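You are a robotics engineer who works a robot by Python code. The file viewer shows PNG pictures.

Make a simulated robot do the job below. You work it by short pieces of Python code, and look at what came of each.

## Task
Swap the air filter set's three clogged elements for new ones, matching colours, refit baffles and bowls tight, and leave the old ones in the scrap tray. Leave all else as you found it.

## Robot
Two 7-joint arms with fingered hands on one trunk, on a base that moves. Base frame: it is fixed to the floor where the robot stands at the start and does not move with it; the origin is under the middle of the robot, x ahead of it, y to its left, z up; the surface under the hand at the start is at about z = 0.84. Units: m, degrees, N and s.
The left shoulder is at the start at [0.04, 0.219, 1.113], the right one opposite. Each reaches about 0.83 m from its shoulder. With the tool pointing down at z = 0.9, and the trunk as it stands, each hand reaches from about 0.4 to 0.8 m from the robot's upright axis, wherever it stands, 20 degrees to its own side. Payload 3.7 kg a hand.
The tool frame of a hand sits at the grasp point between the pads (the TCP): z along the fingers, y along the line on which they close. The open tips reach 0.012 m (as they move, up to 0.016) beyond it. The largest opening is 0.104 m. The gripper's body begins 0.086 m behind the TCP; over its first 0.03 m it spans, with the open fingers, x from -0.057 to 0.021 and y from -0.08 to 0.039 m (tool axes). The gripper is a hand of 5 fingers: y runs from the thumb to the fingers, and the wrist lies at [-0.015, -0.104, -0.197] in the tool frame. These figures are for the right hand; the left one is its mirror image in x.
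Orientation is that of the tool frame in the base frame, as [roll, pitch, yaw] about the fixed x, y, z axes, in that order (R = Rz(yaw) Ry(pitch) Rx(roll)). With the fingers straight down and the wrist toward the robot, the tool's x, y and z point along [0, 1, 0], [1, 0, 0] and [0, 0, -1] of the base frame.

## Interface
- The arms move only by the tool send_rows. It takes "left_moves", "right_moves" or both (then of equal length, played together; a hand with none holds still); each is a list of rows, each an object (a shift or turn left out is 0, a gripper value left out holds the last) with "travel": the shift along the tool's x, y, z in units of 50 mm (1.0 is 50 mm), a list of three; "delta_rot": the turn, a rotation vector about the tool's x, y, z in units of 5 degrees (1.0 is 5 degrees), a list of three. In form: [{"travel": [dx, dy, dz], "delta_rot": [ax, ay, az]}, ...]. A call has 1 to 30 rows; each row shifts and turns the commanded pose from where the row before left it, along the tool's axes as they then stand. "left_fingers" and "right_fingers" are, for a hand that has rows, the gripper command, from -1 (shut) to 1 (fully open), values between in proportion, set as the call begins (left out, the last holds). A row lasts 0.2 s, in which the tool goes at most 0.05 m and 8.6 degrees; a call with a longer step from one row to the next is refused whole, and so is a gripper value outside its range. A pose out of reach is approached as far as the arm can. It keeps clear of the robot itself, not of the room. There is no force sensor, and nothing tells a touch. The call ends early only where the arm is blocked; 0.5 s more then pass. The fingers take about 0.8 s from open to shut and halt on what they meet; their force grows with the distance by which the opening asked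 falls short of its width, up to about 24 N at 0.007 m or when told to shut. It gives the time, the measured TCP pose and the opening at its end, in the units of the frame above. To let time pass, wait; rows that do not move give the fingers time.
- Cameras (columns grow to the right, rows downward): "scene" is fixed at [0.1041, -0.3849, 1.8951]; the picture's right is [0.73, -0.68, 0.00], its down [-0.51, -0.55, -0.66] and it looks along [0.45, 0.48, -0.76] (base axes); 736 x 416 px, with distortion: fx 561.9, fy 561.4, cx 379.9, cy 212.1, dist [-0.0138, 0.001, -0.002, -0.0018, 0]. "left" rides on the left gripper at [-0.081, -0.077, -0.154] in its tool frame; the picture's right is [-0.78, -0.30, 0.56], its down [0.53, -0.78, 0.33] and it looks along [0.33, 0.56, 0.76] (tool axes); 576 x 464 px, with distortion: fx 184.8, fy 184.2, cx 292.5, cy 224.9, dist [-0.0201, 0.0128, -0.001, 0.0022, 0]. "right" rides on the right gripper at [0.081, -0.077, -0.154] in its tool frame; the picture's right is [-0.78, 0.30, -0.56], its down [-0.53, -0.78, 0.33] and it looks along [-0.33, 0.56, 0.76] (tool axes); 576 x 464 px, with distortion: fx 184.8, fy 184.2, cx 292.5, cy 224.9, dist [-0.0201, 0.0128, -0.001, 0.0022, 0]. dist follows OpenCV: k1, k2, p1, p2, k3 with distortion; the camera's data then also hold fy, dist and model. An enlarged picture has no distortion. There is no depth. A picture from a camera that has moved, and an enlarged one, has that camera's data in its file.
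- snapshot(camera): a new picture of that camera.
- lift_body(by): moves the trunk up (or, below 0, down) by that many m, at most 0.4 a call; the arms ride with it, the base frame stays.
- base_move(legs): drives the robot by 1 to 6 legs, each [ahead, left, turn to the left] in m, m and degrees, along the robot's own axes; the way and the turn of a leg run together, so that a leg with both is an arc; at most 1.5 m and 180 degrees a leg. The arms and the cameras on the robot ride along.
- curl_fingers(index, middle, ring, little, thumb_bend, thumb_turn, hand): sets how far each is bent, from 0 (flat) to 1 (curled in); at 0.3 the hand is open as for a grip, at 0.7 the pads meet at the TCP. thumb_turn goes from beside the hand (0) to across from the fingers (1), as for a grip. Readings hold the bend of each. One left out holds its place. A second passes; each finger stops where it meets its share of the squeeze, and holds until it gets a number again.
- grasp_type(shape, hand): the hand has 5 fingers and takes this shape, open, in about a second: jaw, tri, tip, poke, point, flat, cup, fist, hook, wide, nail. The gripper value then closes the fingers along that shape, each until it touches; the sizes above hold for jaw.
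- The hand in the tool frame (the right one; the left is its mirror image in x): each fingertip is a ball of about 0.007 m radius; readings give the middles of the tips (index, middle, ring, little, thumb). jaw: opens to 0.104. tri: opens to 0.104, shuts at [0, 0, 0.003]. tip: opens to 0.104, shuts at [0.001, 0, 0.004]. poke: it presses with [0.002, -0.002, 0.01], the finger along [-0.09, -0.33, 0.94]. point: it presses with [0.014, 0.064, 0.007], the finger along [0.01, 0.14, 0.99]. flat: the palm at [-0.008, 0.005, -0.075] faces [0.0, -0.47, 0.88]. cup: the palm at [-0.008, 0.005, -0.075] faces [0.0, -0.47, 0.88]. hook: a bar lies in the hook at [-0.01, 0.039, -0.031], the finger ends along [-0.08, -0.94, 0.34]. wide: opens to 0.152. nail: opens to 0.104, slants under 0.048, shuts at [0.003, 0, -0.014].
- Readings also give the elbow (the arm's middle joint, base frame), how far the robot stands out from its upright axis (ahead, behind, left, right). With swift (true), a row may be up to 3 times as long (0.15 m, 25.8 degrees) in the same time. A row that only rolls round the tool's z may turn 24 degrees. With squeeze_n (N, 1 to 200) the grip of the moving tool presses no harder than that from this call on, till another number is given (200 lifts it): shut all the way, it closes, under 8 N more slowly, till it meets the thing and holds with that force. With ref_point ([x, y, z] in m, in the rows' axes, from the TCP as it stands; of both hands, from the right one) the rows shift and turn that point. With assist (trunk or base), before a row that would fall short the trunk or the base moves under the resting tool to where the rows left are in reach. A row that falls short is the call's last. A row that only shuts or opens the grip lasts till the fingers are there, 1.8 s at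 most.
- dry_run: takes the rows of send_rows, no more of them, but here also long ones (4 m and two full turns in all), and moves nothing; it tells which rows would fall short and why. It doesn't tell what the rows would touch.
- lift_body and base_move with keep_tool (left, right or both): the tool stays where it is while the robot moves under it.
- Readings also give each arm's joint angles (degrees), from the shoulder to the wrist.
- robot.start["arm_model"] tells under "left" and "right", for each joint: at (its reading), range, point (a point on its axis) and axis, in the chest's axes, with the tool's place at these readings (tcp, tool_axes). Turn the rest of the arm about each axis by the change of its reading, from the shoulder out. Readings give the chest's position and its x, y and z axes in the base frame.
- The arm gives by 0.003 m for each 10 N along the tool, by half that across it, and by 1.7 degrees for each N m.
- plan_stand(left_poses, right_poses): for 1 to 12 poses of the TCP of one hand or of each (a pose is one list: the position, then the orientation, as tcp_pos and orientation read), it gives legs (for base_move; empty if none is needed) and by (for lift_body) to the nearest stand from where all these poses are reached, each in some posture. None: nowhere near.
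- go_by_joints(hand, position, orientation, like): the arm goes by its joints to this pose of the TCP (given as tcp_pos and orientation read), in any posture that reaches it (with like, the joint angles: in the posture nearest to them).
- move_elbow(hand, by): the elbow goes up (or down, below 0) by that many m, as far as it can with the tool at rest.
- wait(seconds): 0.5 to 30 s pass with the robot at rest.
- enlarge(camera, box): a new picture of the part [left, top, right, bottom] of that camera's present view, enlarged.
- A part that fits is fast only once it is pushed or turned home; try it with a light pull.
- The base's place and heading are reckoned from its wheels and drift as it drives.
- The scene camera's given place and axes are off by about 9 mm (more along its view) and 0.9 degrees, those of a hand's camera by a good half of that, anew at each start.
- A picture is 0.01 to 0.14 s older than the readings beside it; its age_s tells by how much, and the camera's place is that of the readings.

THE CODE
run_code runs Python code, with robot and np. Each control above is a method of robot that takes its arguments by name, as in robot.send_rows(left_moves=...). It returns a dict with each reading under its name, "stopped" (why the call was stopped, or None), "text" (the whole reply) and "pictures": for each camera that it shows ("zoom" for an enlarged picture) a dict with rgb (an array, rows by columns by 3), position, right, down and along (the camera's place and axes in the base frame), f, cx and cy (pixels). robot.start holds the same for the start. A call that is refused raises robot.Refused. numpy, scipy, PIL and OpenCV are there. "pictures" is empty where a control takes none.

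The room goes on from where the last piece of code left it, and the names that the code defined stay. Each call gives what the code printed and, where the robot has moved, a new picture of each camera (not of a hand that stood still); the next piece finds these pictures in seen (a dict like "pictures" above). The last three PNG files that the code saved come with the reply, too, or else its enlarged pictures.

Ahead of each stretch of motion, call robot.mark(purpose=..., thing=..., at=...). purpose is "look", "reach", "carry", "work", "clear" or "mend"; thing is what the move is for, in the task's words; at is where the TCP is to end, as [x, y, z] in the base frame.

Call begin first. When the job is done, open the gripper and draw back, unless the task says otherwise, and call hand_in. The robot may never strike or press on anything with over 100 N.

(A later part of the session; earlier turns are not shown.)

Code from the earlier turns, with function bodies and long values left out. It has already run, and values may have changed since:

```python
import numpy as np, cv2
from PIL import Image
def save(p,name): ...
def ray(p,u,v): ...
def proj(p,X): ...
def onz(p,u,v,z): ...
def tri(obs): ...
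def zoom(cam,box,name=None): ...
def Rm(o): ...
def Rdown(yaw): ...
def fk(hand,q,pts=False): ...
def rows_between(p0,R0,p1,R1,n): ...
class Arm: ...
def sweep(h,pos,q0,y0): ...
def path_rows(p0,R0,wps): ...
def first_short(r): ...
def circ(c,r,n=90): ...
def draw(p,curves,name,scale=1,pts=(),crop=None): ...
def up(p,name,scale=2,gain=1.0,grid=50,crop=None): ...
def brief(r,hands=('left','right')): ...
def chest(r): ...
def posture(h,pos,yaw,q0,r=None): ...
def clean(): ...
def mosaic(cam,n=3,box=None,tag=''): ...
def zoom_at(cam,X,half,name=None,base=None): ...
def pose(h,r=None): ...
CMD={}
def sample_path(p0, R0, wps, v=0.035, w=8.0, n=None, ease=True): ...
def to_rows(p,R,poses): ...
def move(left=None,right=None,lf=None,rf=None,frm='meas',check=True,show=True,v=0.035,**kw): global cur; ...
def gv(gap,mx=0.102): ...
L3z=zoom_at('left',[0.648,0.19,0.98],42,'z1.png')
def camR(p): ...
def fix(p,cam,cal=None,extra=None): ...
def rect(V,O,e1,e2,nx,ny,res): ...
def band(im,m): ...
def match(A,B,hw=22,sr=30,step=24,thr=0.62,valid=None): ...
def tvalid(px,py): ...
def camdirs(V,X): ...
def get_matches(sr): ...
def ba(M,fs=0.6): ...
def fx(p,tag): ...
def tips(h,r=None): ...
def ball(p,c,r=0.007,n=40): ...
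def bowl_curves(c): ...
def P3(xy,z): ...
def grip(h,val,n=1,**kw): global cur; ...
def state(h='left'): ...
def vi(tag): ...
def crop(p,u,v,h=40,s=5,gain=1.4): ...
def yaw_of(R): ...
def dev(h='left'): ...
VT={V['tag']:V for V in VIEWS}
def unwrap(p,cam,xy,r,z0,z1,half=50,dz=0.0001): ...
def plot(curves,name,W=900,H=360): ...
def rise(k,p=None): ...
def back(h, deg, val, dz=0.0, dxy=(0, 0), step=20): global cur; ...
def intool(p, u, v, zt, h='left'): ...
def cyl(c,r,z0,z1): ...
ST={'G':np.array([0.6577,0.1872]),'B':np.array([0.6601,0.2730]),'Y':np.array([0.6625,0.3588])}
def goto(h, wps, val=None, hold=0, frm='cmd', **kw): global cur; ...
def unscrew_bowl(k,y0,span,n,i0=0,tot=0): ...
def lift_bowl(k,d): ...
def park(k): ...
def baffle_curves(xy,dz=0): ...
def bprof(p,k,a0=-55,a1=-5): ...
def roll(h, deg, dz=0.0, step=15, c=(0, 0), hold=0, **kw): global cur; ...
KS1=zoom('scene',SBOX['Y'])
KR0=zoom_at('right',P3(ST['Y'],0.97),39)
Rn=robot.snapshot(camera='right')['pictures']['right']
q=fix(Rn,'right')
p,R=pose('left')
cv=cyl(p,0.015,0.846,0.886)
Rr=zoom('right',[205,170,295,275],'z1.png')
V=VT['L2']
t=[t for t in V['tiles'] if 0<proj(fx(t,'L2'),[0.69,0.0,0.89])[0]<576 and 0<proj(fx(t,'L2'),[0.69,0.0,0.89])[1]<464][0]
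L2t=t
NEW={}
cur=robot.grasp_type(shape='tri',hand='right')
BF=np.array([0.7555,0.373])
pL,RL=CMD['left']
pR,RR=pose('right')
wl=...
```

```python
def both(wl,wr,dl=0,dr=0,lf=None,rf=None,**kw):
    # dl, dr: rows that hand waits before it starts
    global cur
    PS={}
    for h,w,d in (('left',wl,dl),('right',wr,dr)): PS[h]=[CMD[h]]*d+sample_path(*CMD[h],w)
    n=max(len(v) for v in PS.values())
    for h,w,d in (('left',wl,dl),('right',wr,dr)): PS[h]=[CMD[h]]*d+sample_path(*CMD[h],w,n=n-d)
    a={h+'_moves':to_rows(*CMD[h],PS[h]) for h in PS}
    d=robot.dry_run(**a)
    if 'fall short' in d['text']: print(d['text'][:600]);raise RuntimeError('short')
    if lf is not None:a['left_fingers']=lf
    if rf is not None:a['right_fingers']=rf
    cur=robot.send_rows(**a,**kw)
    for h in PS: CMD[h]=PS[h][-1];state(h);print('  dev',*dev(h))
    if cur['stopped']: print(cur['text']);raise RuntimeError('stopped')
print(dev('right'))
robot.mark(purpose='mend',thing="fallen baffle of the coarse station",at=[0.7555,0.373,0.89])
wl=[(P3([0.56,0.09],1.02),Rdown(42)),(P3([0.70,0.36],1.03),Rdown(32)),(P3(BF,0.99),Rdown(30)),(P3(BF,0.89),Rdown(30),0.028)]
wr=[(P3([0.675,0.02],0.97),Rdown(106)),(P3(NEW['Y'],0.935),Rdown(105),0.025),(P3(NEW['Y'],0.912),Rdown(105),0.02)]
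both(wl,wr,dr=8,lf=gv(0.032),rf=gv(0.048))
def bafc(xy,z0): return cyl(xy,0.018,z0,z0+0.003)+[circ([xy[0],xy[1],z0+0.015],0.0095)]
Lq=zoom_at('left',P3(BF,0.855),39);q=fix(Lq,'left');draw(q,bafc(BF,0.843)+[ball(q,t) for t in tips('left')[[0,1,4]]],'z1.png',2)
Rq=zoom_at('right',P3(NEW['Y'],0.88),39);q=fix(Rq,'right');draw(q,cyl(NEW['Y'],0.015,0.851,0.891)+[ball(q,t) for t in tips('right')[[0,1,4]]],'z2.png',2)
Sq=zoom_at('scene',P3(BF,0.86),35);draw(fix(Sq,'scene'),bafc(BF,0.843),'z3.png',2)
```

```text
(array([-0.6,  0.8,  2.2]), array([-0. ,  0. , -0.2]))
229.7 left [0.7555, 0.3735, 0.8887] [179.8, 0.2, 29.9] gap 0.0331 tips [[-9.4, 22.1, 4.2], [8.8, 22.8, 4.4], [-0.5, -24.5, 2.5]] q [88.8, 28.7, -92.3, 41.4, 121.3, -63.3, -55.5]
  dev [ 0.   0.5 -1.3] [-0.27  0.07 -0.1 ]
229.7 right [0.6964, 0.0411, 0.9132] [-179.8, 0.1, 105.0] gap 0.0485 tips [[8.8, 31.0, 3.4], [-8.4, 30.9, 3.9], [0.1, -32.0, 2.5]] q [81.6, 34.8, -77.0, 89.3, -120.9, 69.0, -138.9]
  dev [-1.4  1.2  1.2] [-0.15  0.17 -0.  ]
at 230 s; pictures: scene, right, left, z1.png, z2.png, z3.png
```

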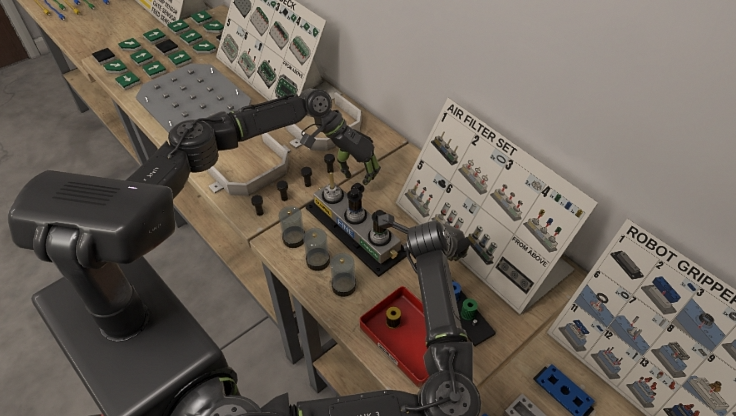

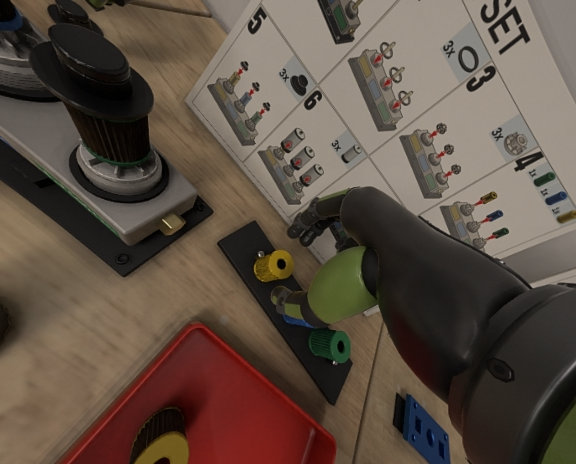

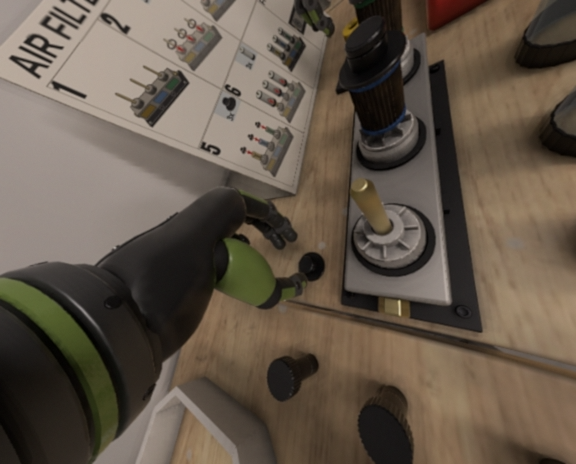

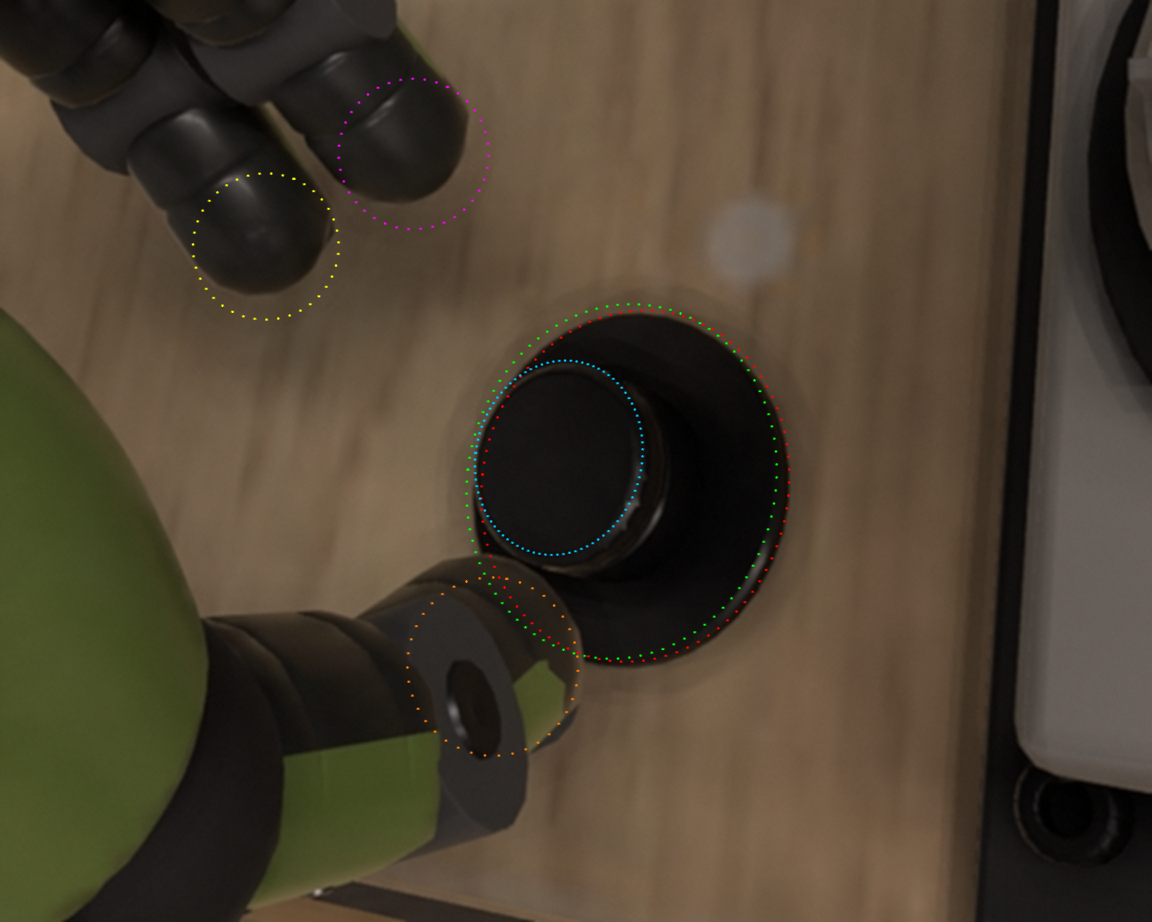

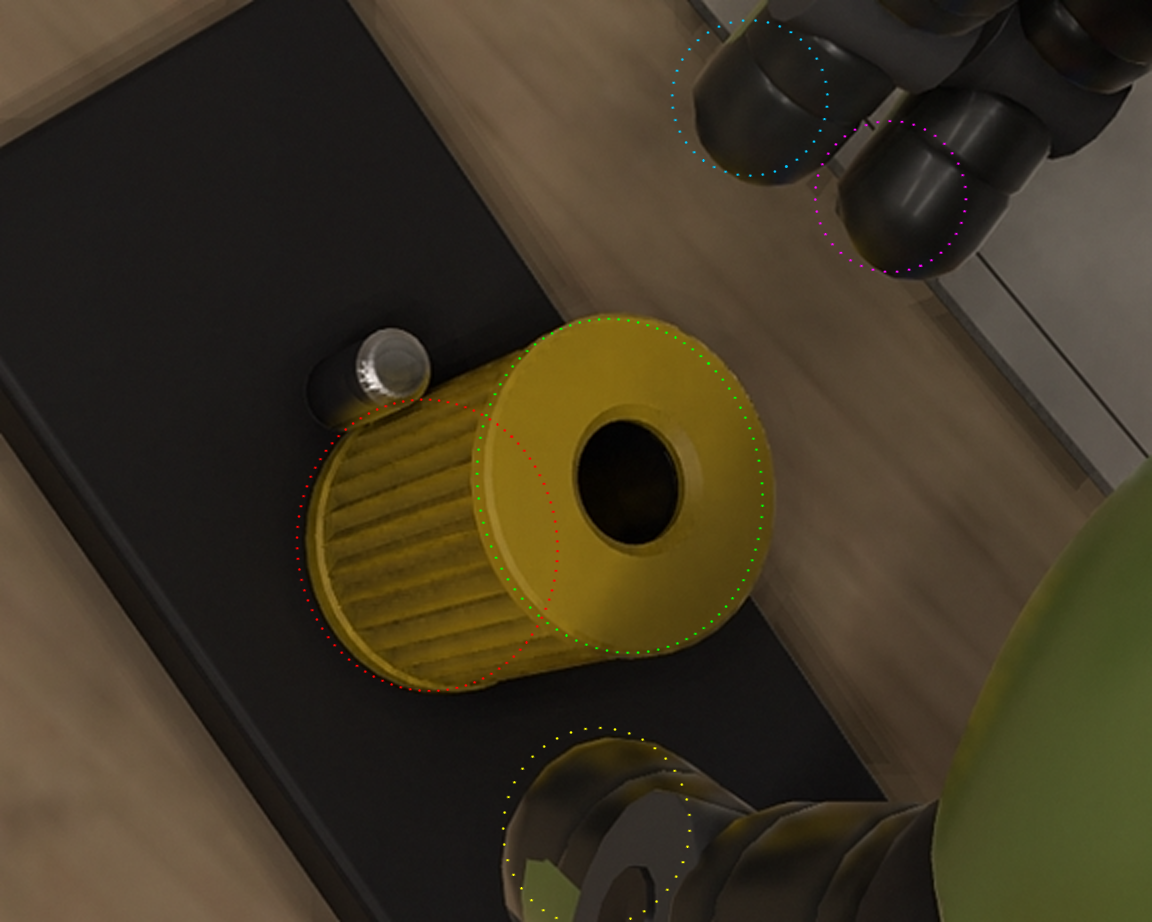

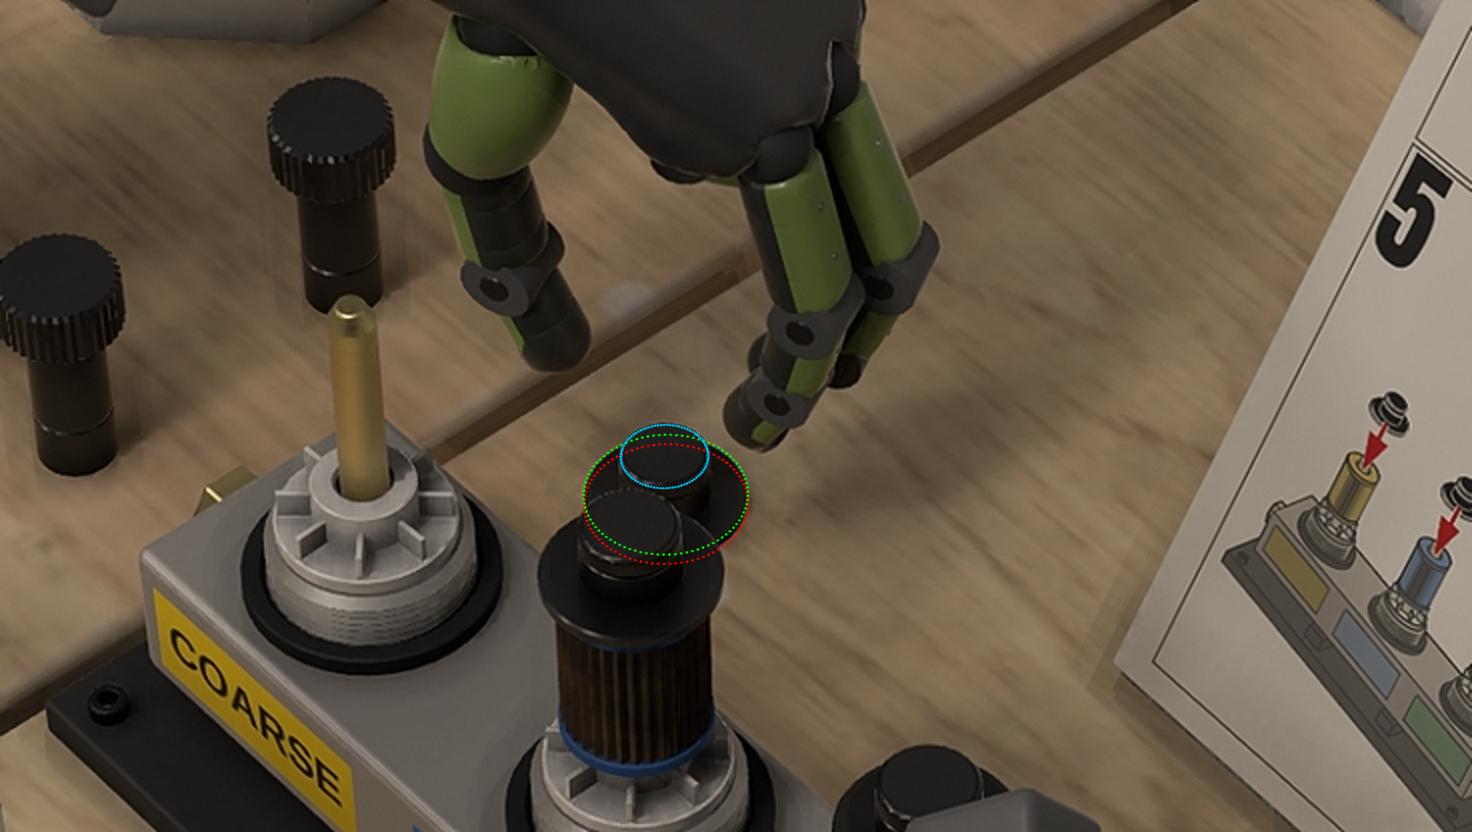

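```python
def tcp_for(xy,yaw,z,c=(0,-0.0015)):
    R=Rdown(yaw);return P3(xy,z)-R@np.array([c[0],c[1],0.])
p,R=CMD['right'];CMD['right']=(p+[-0.001,0.001,0.0012],R)
NEW['Y']=NEW['Y']+[0.0003,-0.0005,0]
both([(tcp_for(BF+[-0.0002,0.0004],30,0.865),Rdown(30),0.015),(tcp_for(BF+[-0.0002,0.0004],30,0.8556),Rdown(30),0.008)],[(tcp_for(NEW['Y'],105,0.8775),Rdown(105),0.012)])
```

```text
230.9 left [0.7565, 0.3723, 0.8552] [179.9, 0.4, 29.8] gap 0.0331 tips [[-9.4, 22.1, 4.2], [8.8, 22.8, 4.4], [-0.5, -24.5, 2.5]] q [85.1, 27.5, -91.0, 39.3, 120.8, -61.5, -57.9]
  dev [ 0.4  0.2 -0.4] [-0.29  0.3  -0.2 ]
230.9 right [0.7001, 0.0403, 0.877] [-179.8, 0.1, 104.9] gap 0.0485 tips [[8.8, 31.0, 3.4], [-8.4, 30.9, 3.9], [0.1, -32.0, 2.5]] q [78.3, 34.5, -78.5, 87.9, -123.8, 65.1, -138.4]
  dev [ 0.5  0.5 -0.5] [-0.15  0.17 -0.1 ]
at 231 s; pictures: scene, right, left
```

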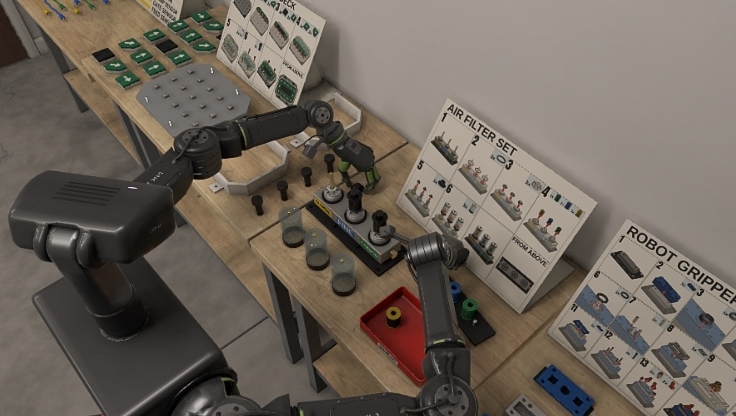

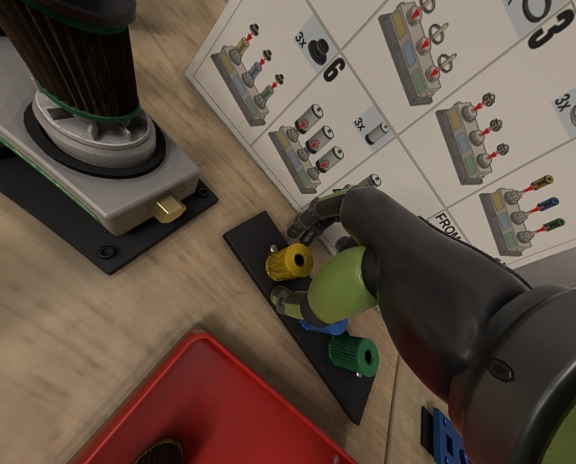

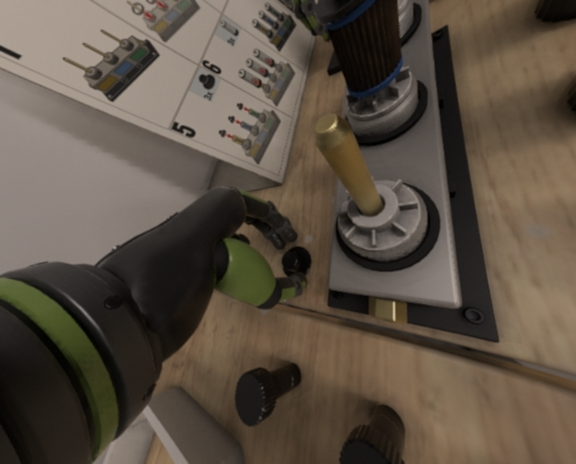

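```python
cur=robot.send_rows(left_moves=[{}],right_moves=[{}],left_fingers=-1,right_fingers=-1,squeeze_n=10)
state('left');state('right')
Lq=zoom_at('left',pose('left')[0],39);up(Lq,'z1.png',2,1.8,grid=0)
Rq=zoom_at('right',pose('right')[0],39);up(Rq,'z2.png',2,1.3,grid=0)
```

```text
232.4 left [0.7564, 0.3724, 0.8554] [179.9, 0.3, 29.9] gap 0.0112 tips [[-8.9, 8.4, 4.2], [8.2, 10.5, 4.8], [-0.5, -18.2, 3.5]] q [85.1, 27.5, -91.0, 39.3, 120.8, -61.5, -57.9]
232.4 right [0.7, 0.0406, 0.8773] [-179.8, 0.1, 105.0] gap 0.0246 tips [[8.8, 17.8, 4.1], [-8.0, 17.8, 4.9], [-0.3, -20.6, 3.0]] q [78.3, 34.5, -78.5, 87.9, -123.8, 65.1, -138.4]
at 232 s; pictures: scene, right, left, z1.png, z2.png
```

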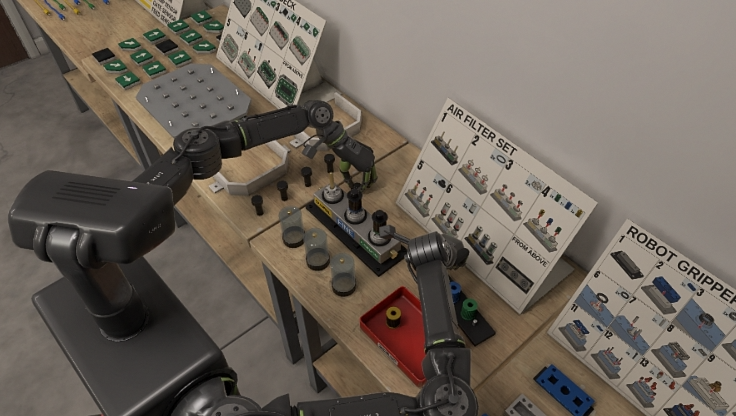

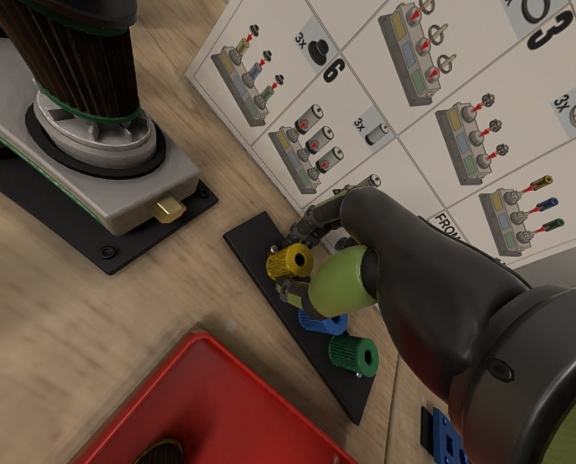

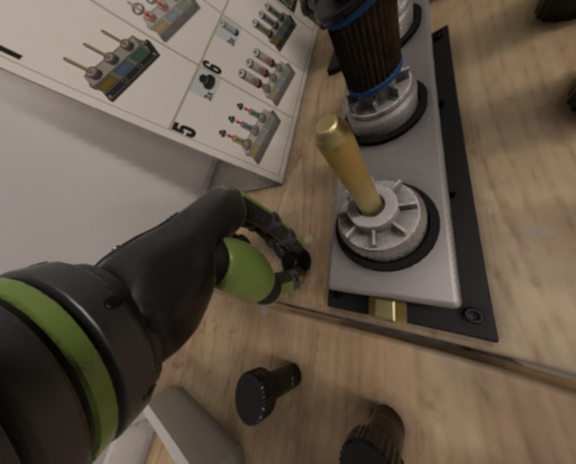

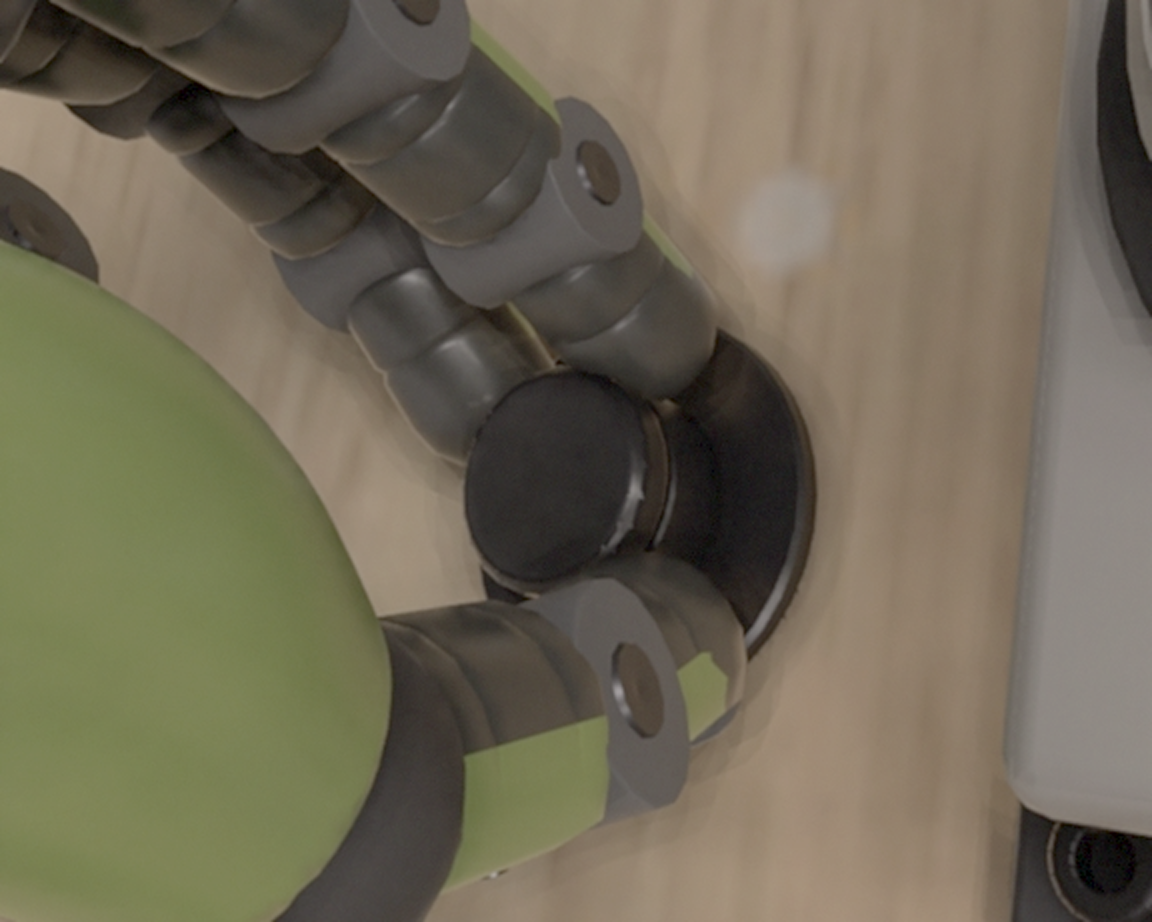

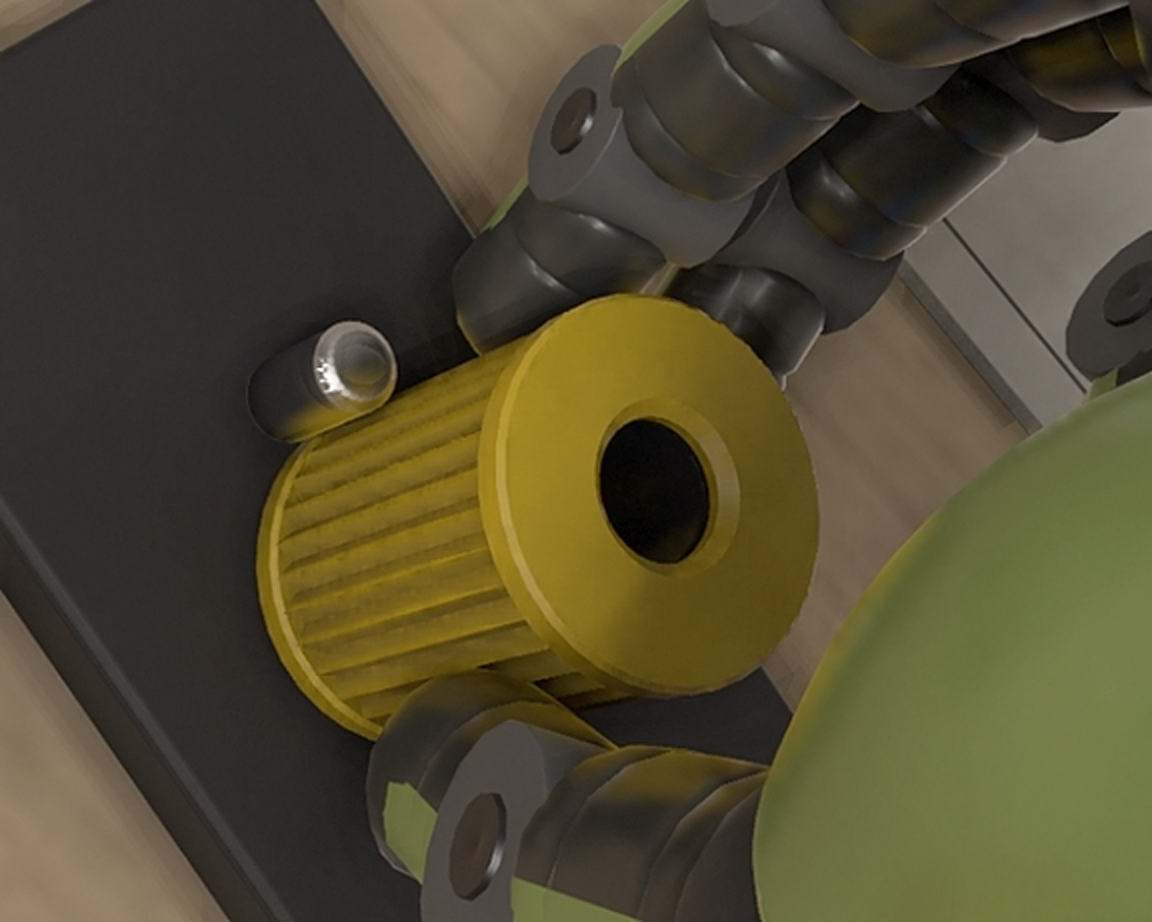

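```python
LqRef,RqRef=Lq,Rq;LqPose,RqPose=pose('left'),pose('right')
def tryboth(wl,wr,dl=0,dr=0):
    PS={}
    for h,w,d in (('left',wl,dl),('right',wr,dr)): PS[h]=[CMD[h]]*d+sample_path(*CMD[h],w,v=0.05)
    n=max(len(v) for v in PS.values())
    a={h+'_moves':to_rows(*CMD[h],PS[h]+[PS[h][-1]]*(n-len(PS[h]))) for h in PS}
    return n,robot.dry_run(**a)['text'][:330]
pL,RL=CMD['left'];pR,RR=CMD['right']
wl=[(pL+[0,0,0.02],RL,0.015),(pL+[0,0.01,0.09],RL),(P3([0.66,0.55],1.02),Rdown(45))]
for yw in [100,110,120,130]:
    wr=[(pR+[0,0,0.025],RR,0.015),(P3([0.68,0.09],1.03),Rdown(yw)),(tcp_for(ST['Y'],yw,1.03),Rdown(yw)),(tcp_for(ST['Y'],yw,0.954),Rdown(yw))]
    print(yw,tryboth(wl,wr))
```

```text
100 (13, 'every row is in reach\nleft fingertips at the last pose, as now bent (base frame): [[0.659, 0.538, 1.015], [0.673, 0.548, 1.015], [0.672, 0.573, 1.075], [0.679, 0.582, 1.081], [0.646, 0.563, 1.016]]\nright fingertips at the last pose, as now bent (base frame): [[0.68, 0.371, 0.949], [0.683, 0.354, 0.949], [0.661, 0.333, 1.01], [0.')
110 (13, 'every row is in reach\nleft fingertips at the last pose, as now bent (base frame): [[0.659, 0.538, 1.015], [0.673, 0.548, 1.015], [0.672, 0.573, 1.075], [0.679, 0.582, 1.081], [0.646, 0.563, 1.016]]\nright fingertips at the last pose, as now bent (base frame): [[0.677, 0.374, 0.949], [0.683, 0.358, 0.949], [0.666, 0.333, 1.01], [0')
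120 (13, 'every row is in reach\nleft fingertips at the last pose, as now bent (base frame): [[0.659, 0.538, 1.015], [0.673, 0.548, 1.015], [0.672, 0.573, 1.075], [0.679, 0.582, 1.081], [0.646, 0.563, 1.016]]\nright fingertips at the last pose, as now bent (base frame): [[0.674, 0.376, 0.949], [0.683, 0.361, 0.949], [0.67, 0.334, 1.01], [0.')
130 (13, 'every row is in reach\nleft fingertips at the last pose, as now bent (base frame): [[0.659, 0.538, 1.015], [0.673, 0.548, 1.015], [0.672, 0.573, 1.075], [0.679, 0.582, 1.081], [0.646, 0.563, 1.016]]\nright fingertips at the last pose, as now bent (base frame): [[0.671, 0.378, 0.949], [0.682, 0.365, 0.949], [0.674, 0.336, 1.01], [0')
at 232 s; pictures: scene
```

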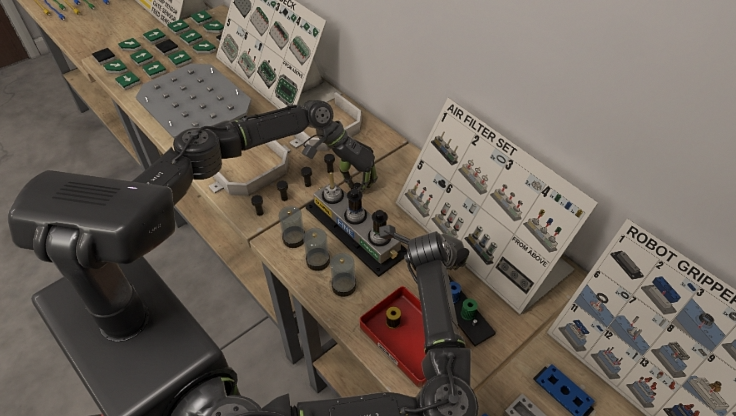

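```python
robot.mark(purpose='carry',thing="new coarse (yellow) element",at=[0.664,0.359,0.955])
wr=[(pR+[0,0,0.025],RR,0.015),(P3([0.685,0.075],1.02),Rdown(108)),(P3([0.675,0.13],1.035),Rdown(110)),(tcp_for(ST['Y'],110,1.035),Rdown(110)),(tcp_for(ST['Y'],110,1.016),Rdown(110),0.015)]
both(wl,wr)
def look_el(k,zb,names=('z1.png','z2.png','z3.png'),cams=('right','left','scene')):
    cv=cyl(ST[k],0.015,zb,zb+0.04)+[circ(P3(ST[k],0.981),0.0025),circ(P3(ST[k],0.976),0.0047),circ(P3(ST[k],0.929),0.0105)];out={}
    for c,nm in zip(cams,names):
        p=zoom_at(c,P3(ST[k],zb+0.0),39 if c!='scene' else 35);out[c]=p;q=dict(fix(p,c));q['rgb']=(255*(q['rgb']/255.)**0.75).astype(np.uint8);draw(q,cv,nm,2)
    return out
PP=look_el('Y',pose('right')[0][2]-0.0263)
```

```text
236.1 left [0.6587, 0.5529, 1.0188] [179.9, 0.5, 45.1] gap 0.0111 tips [[-8.9, 8.4, 4.2], [8.6, 11.4, 3.8], [-0.5, -18.2, 3.5]] q [105.0, 60.1, -93.5, 66.2, 116.5, -72.5, -40.0]
  dev [-1.3  2.9 -1.2] [-0.42  0.28  0.1 ]
236.1 right [0.6635, 0.3595, 1.0141] [-179.7, 0.1, 110.2] gap 0.0234 tips [[8.3, 17.9, 4.3], [-9.4, 17.5, 4.1], [-0.3, -20.6, 3.0]] q [102.5, -16.5, -88.3, 48.1, -107.0, 70.5, -131.6]
  dev [-0.4  0.2 -1.9] [-0.2   0.25  0.2 ]
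at 236 s; pictures: scene, right, left, z1.png, z2.png, z3.png
```

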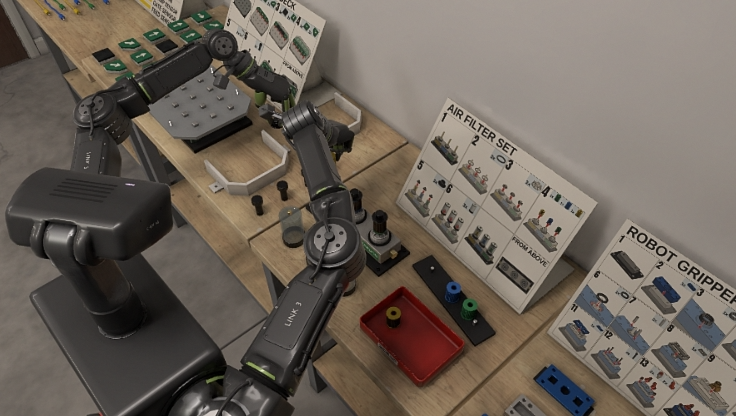

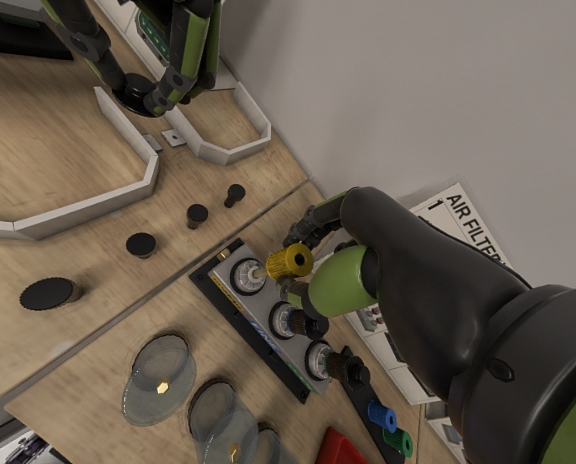

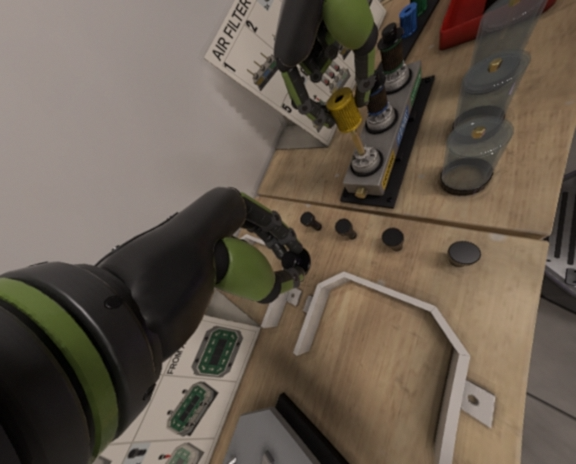

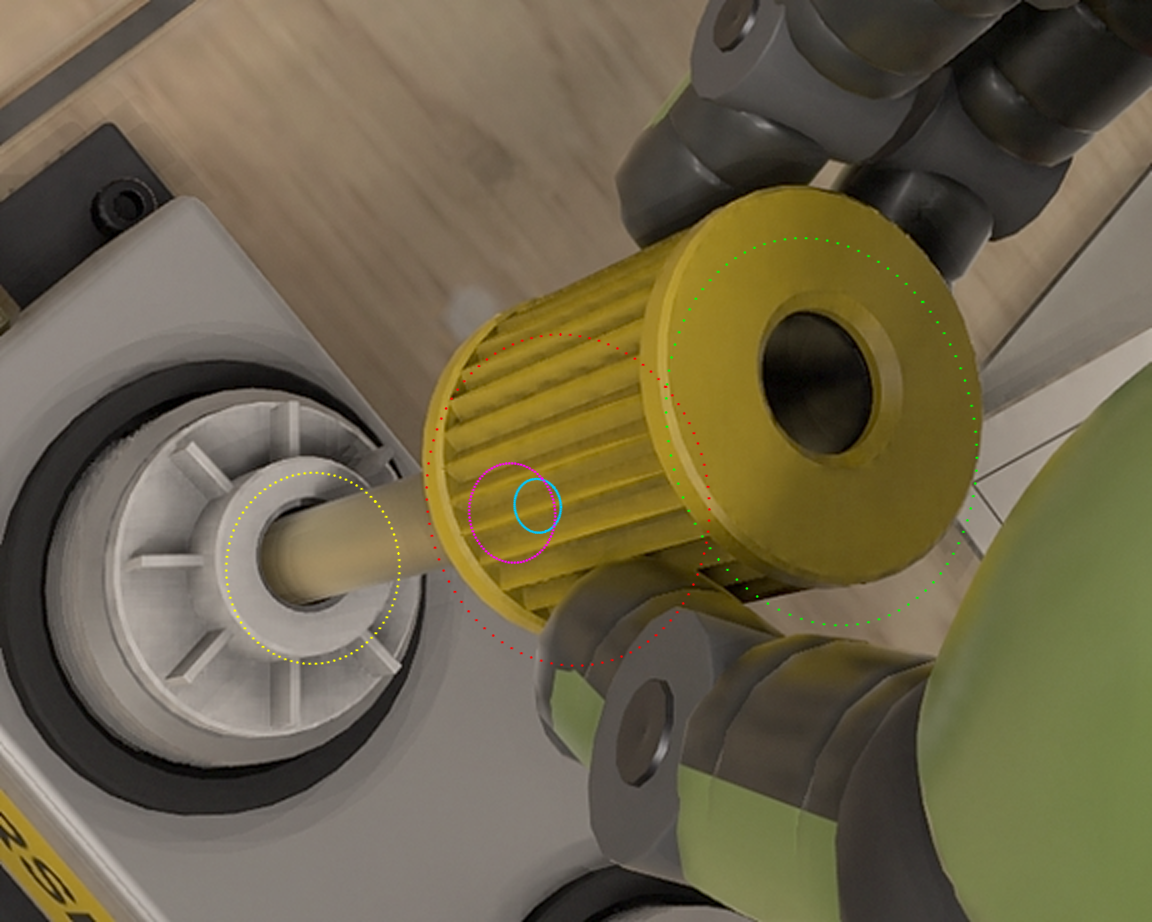

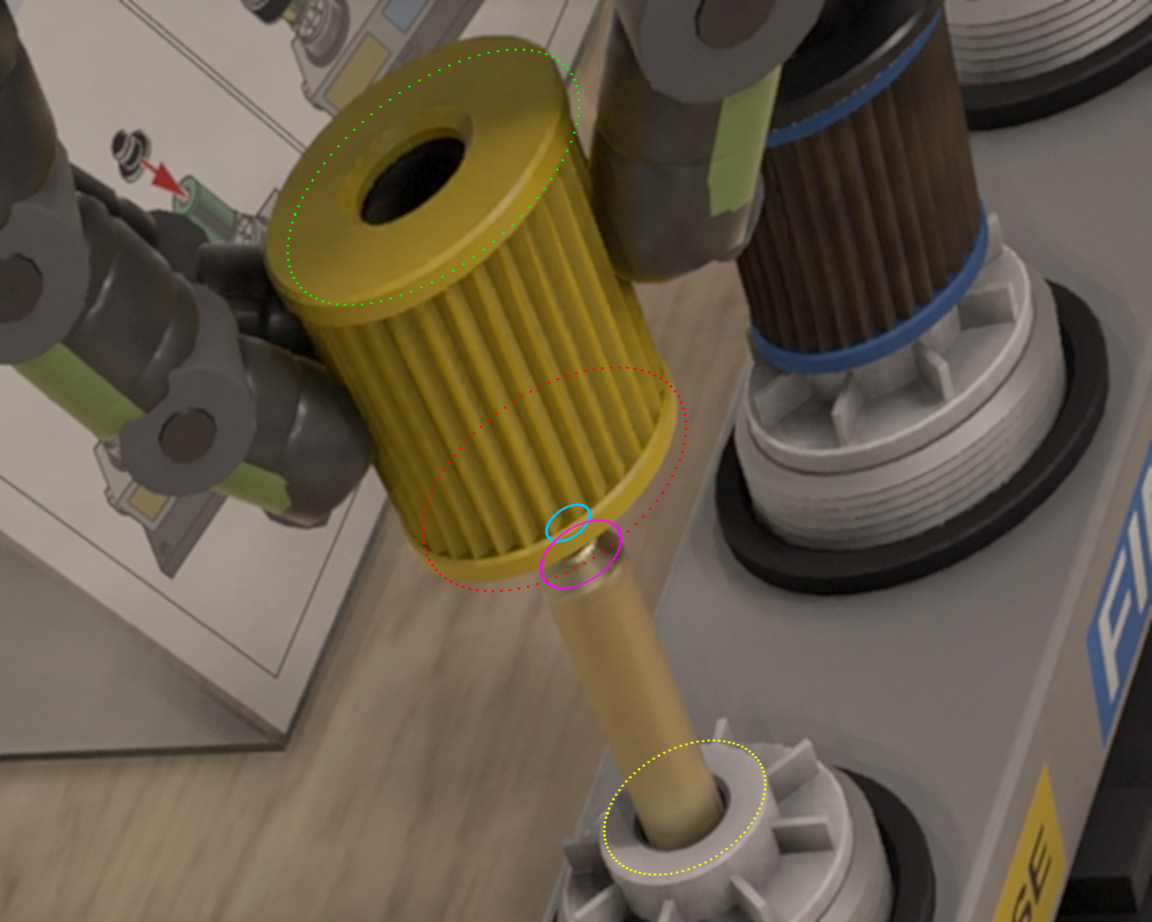

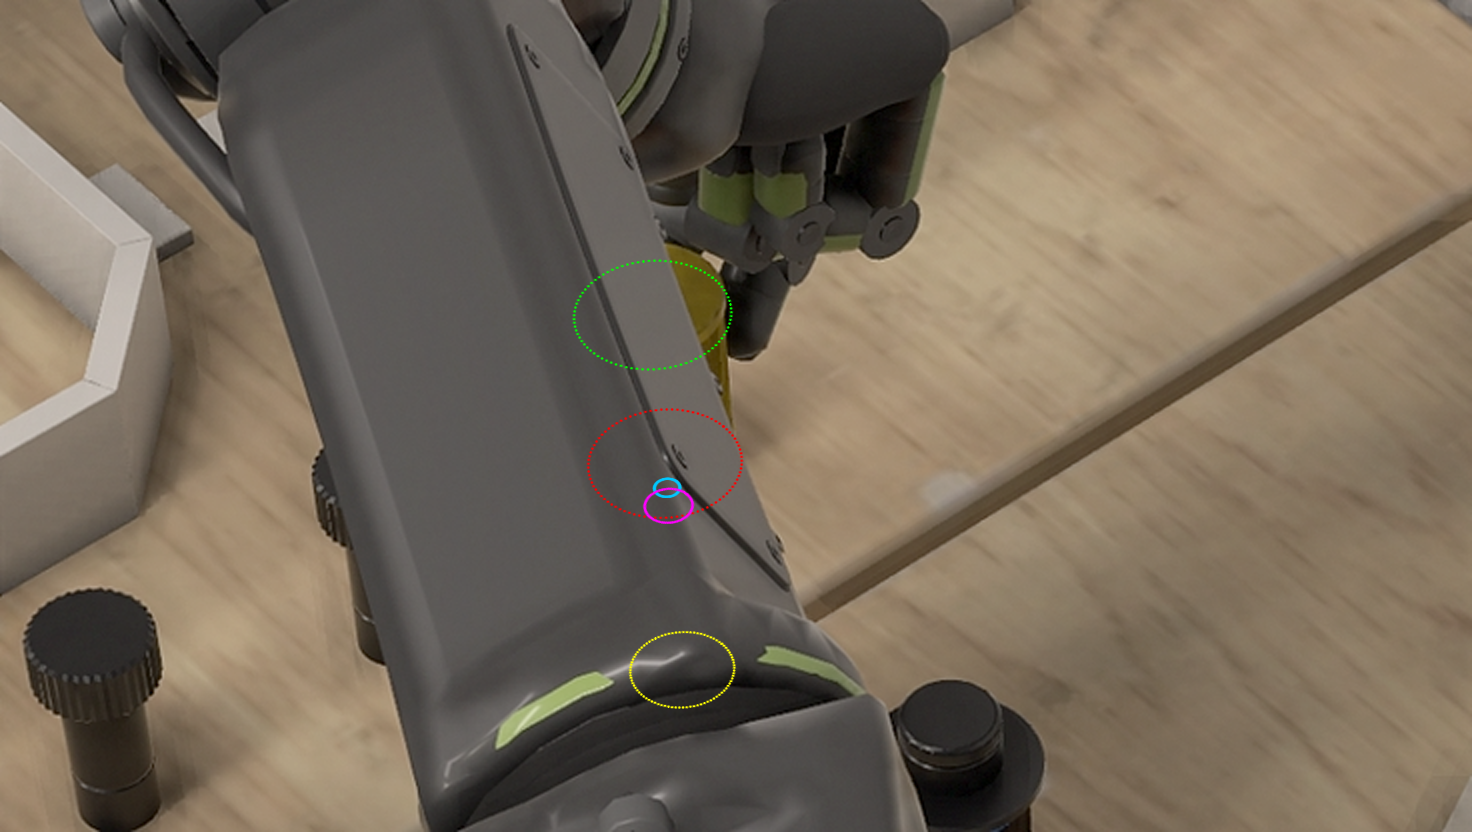

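```python
def hough(p,cam,c,r,sr=25,arc=None,gam=0.6,cap=None,sign=0,axis=None):
    q=fix(p,cam);im=cv2.GaussianBlur(((p['rgb']/255.)**gam).astype(np.float32),(0,0),1.0)
    gx=cv2.Sobel(im,cv2.CV_32F,1,0)/8;gy=cv2.Sobel(im,cv2.CV_32F,0,1)/8
    a0=np.arctan2(q['position'][1]-c[1],q['position'][0]-c[0])
    a=a0+np.radians(np.arange(-180,180,3.) if arc is None else np.arange(arc[0],arc[1],2.))
    def pts(a):
        d=r*np.c_[np.cos(a),np.sin(a),0*a]
        if axis is not None: d[:,2]=-(d[:,0]*axis[0]+d[:,1]*axis[1])/axis[2]
        return np.array(c)+d
    uv=proj(q,pts(a));t=proj(q,pts(a+0.01))-uv;n=np.c_[t[:,1],-t[:,0]];n/=np.linalg.norm(n,axis=1)[:,None]
    c0=proj(q,np.array(c,float));n*=np.sign(((uv-c0)*n).sum(1))[:,None]
    def score(S):
        U=(uv[None]+S[:,None]).astype(np.float32)
        g=cv2.remap(gx,U[...,0],U[...,1],cv2.INTER_LINEAR)*n[None,:,0,None]+cv2.remap(gy,U[...,0],U[...,1],cv2.INTER_LINEAR)*n[None,:,1,None]
        m=np.linalg.norm(g,axis=2) if sign==0 else np.maximum(sign*g.mean(2)*1.7,0)
        return np.minimum(m,cap or 0.04).mean(1)
    g=np.arange(-sr,sr+0.1,1.);S=np.stack(np.meshgrid(g,g),-1).reshape(-1,2);s0=S[score(S).argmax()]
    g=np.arange(-1.5,1.6,0.25);S=s0+np.stack(np.meshgrid(g,g),-1).reshape(-1,2);sc=score(S);s1=S[sc.argmax()]
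    return c0+s1,uv+s1,float(sc.max())
def showfit(p,fits,name,s=2):
    im=cv2.resize((255*(p['rgb']/255.)**0.7).astype(np.uint8),None,fx=s,fy=s,interpolation=cv2.INTER_CUBIC)
    for i,f in enumerate(fits):
        for u,v in np.vstack([f[1],f[0]]): cv2.circle(im,(int(((u+.5)*s-.5)*16),int(((v+.5)*s-.5)*16)),14,[(255,0,0),(0,255,0),(0,200,255),(255,0,255)][i%4],-1,cv2.LINE_AA,4)
    if name: Image.fromarray(im).save(name)
    return im
def fit_el(k,PP,zb,cams=('right','left')):
    F={}
    for c,nm in zip(cams,('z1.png','z2.png')):
        F[c]=[hough(PP[c],c,P3(ST[k],zb+0.0395),0.015,30),hough(PP[c],c,P3(ST[k],zb+0.0005),0.015,22,arc=(-85,85)),hough(PP[c],c,P3(ST[k],0.929),0.0064,12,arc=(-120,120),sign=1)]
        showfit(PP[c],F[c],nm)
    X=[tri([(fix(PP[c],c),*F[c][i][0]) for c in cams]) for i in range(3)]
    for n_,x in zip(['top','bottom','hub'],X): print(n_,x[0],(np.array(x[1])*1000).round(1))
    top,bot,hub=[x[0] for x in X]
    print('top-hub mm',((top-hub)*1000).round(1),'bottom-hub mm',((bot-hub)*1000).round(1))
    return top,bot,hub
top,bot,hub=fit_el('Y',PP,pose('right')[0][2]-0.0263)
```

```text
top [0.662  0.3629 1.0328] [0.2 0.2]
bottom [0.661  0.363  0.9934] [0.2 0.2]
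hub [0.6623 0.3606 0.9306] [0.3 0.3]
top-hub mm [ -0.4   2.3 102.2] bottom-hub mm [-1.3  2.4 62.8]
at 236 s; pictures: z1.png, z2.png
```

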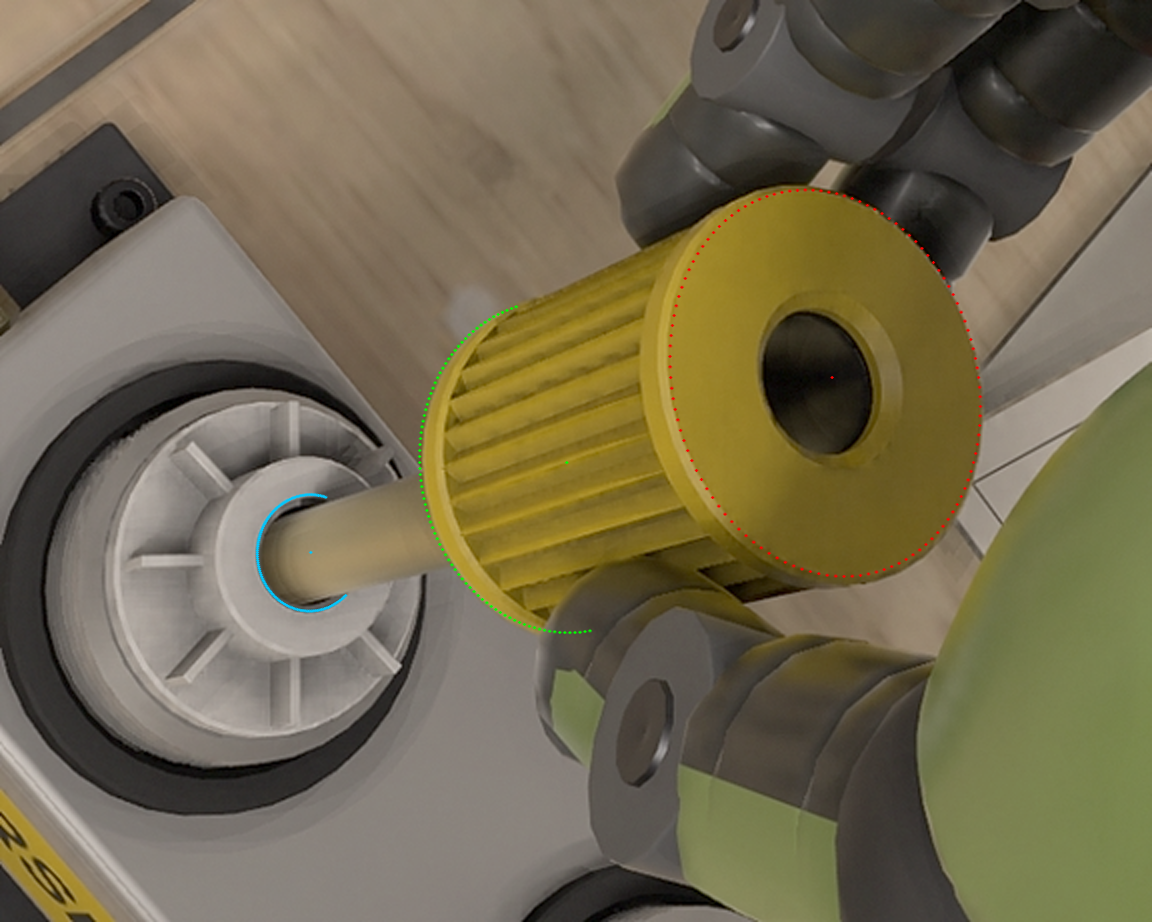

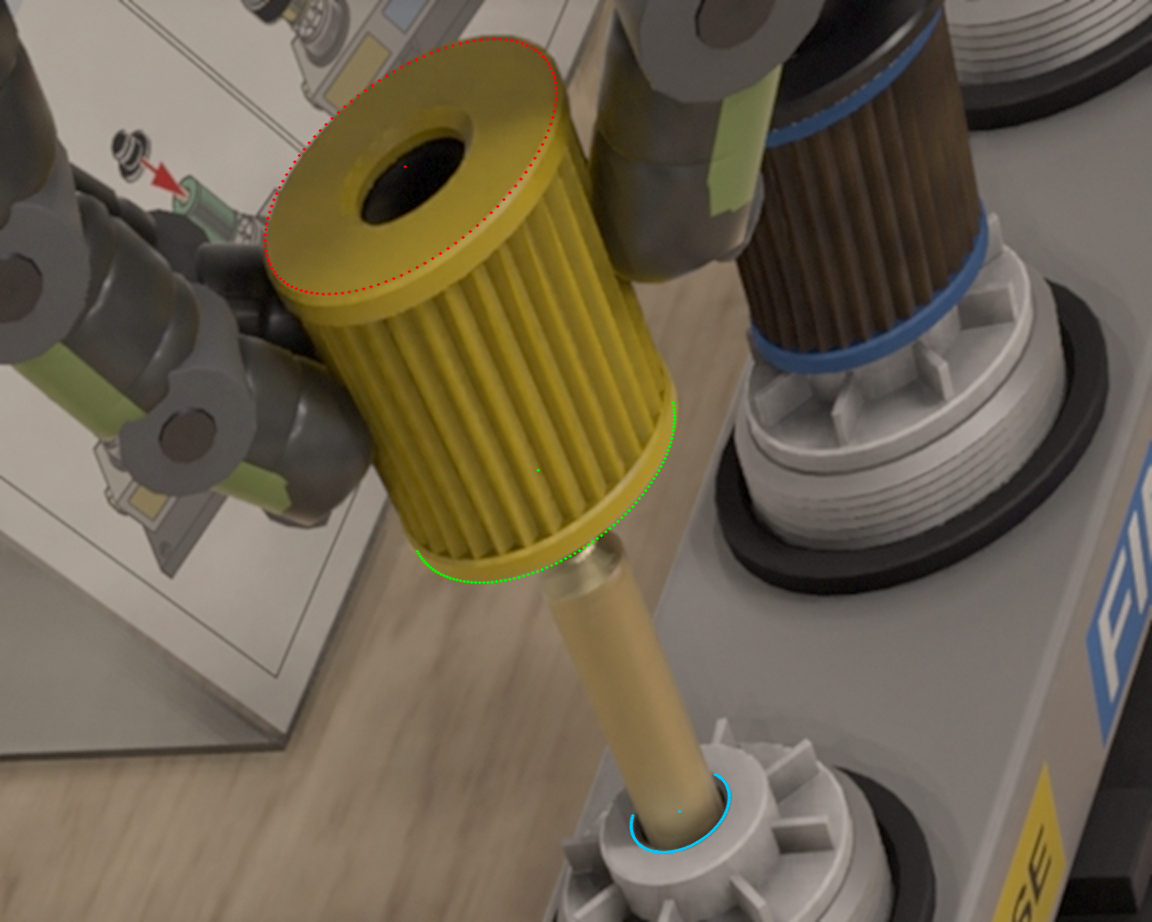

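```python
p,R=CMD['right'];p=p+[0.0009,-0.0021,0]
goto('right',[(p-[0,0,0.006],R,0.006),(p-[0,0,0.024],R,0.006)])
PP=look_el('Y',bot[2]-0.024-0.0016,cams=('right','left'));top,bot,hub=fit_el('Y',PP,bot[2]-0.024-0.0016)
```

```text
237.5 right [0.6644, 0.3594, 0.9924] [-179.7, 0.1, 110.2] gap 0.0234 tips [[8.3, 17.9, 4.3], [-9.4, 17.5, 4.1], [-0.3, -20.6, 3.0]] q [100.3, -15.5, -90.0, 50.1, -108.5, 68.8, -129.8]
  dev [-0.4  2.2  0.4] [-0.2   0.25  0.2 ]
top [0.6625 0.3609 1.0092] [0.1 0.1]
bottom [0.6602 0.362  0.975 ] [1.2 1.2]
hub [0.661  0.3611 0.9316] [0.4 0.4]
top-hub mm [ 1.5 -0.2 77.7] bottom-hub mm [-0.8  0.9 43.4]
at 238 s; pictures: scene, right, z1.png, z2.png
```

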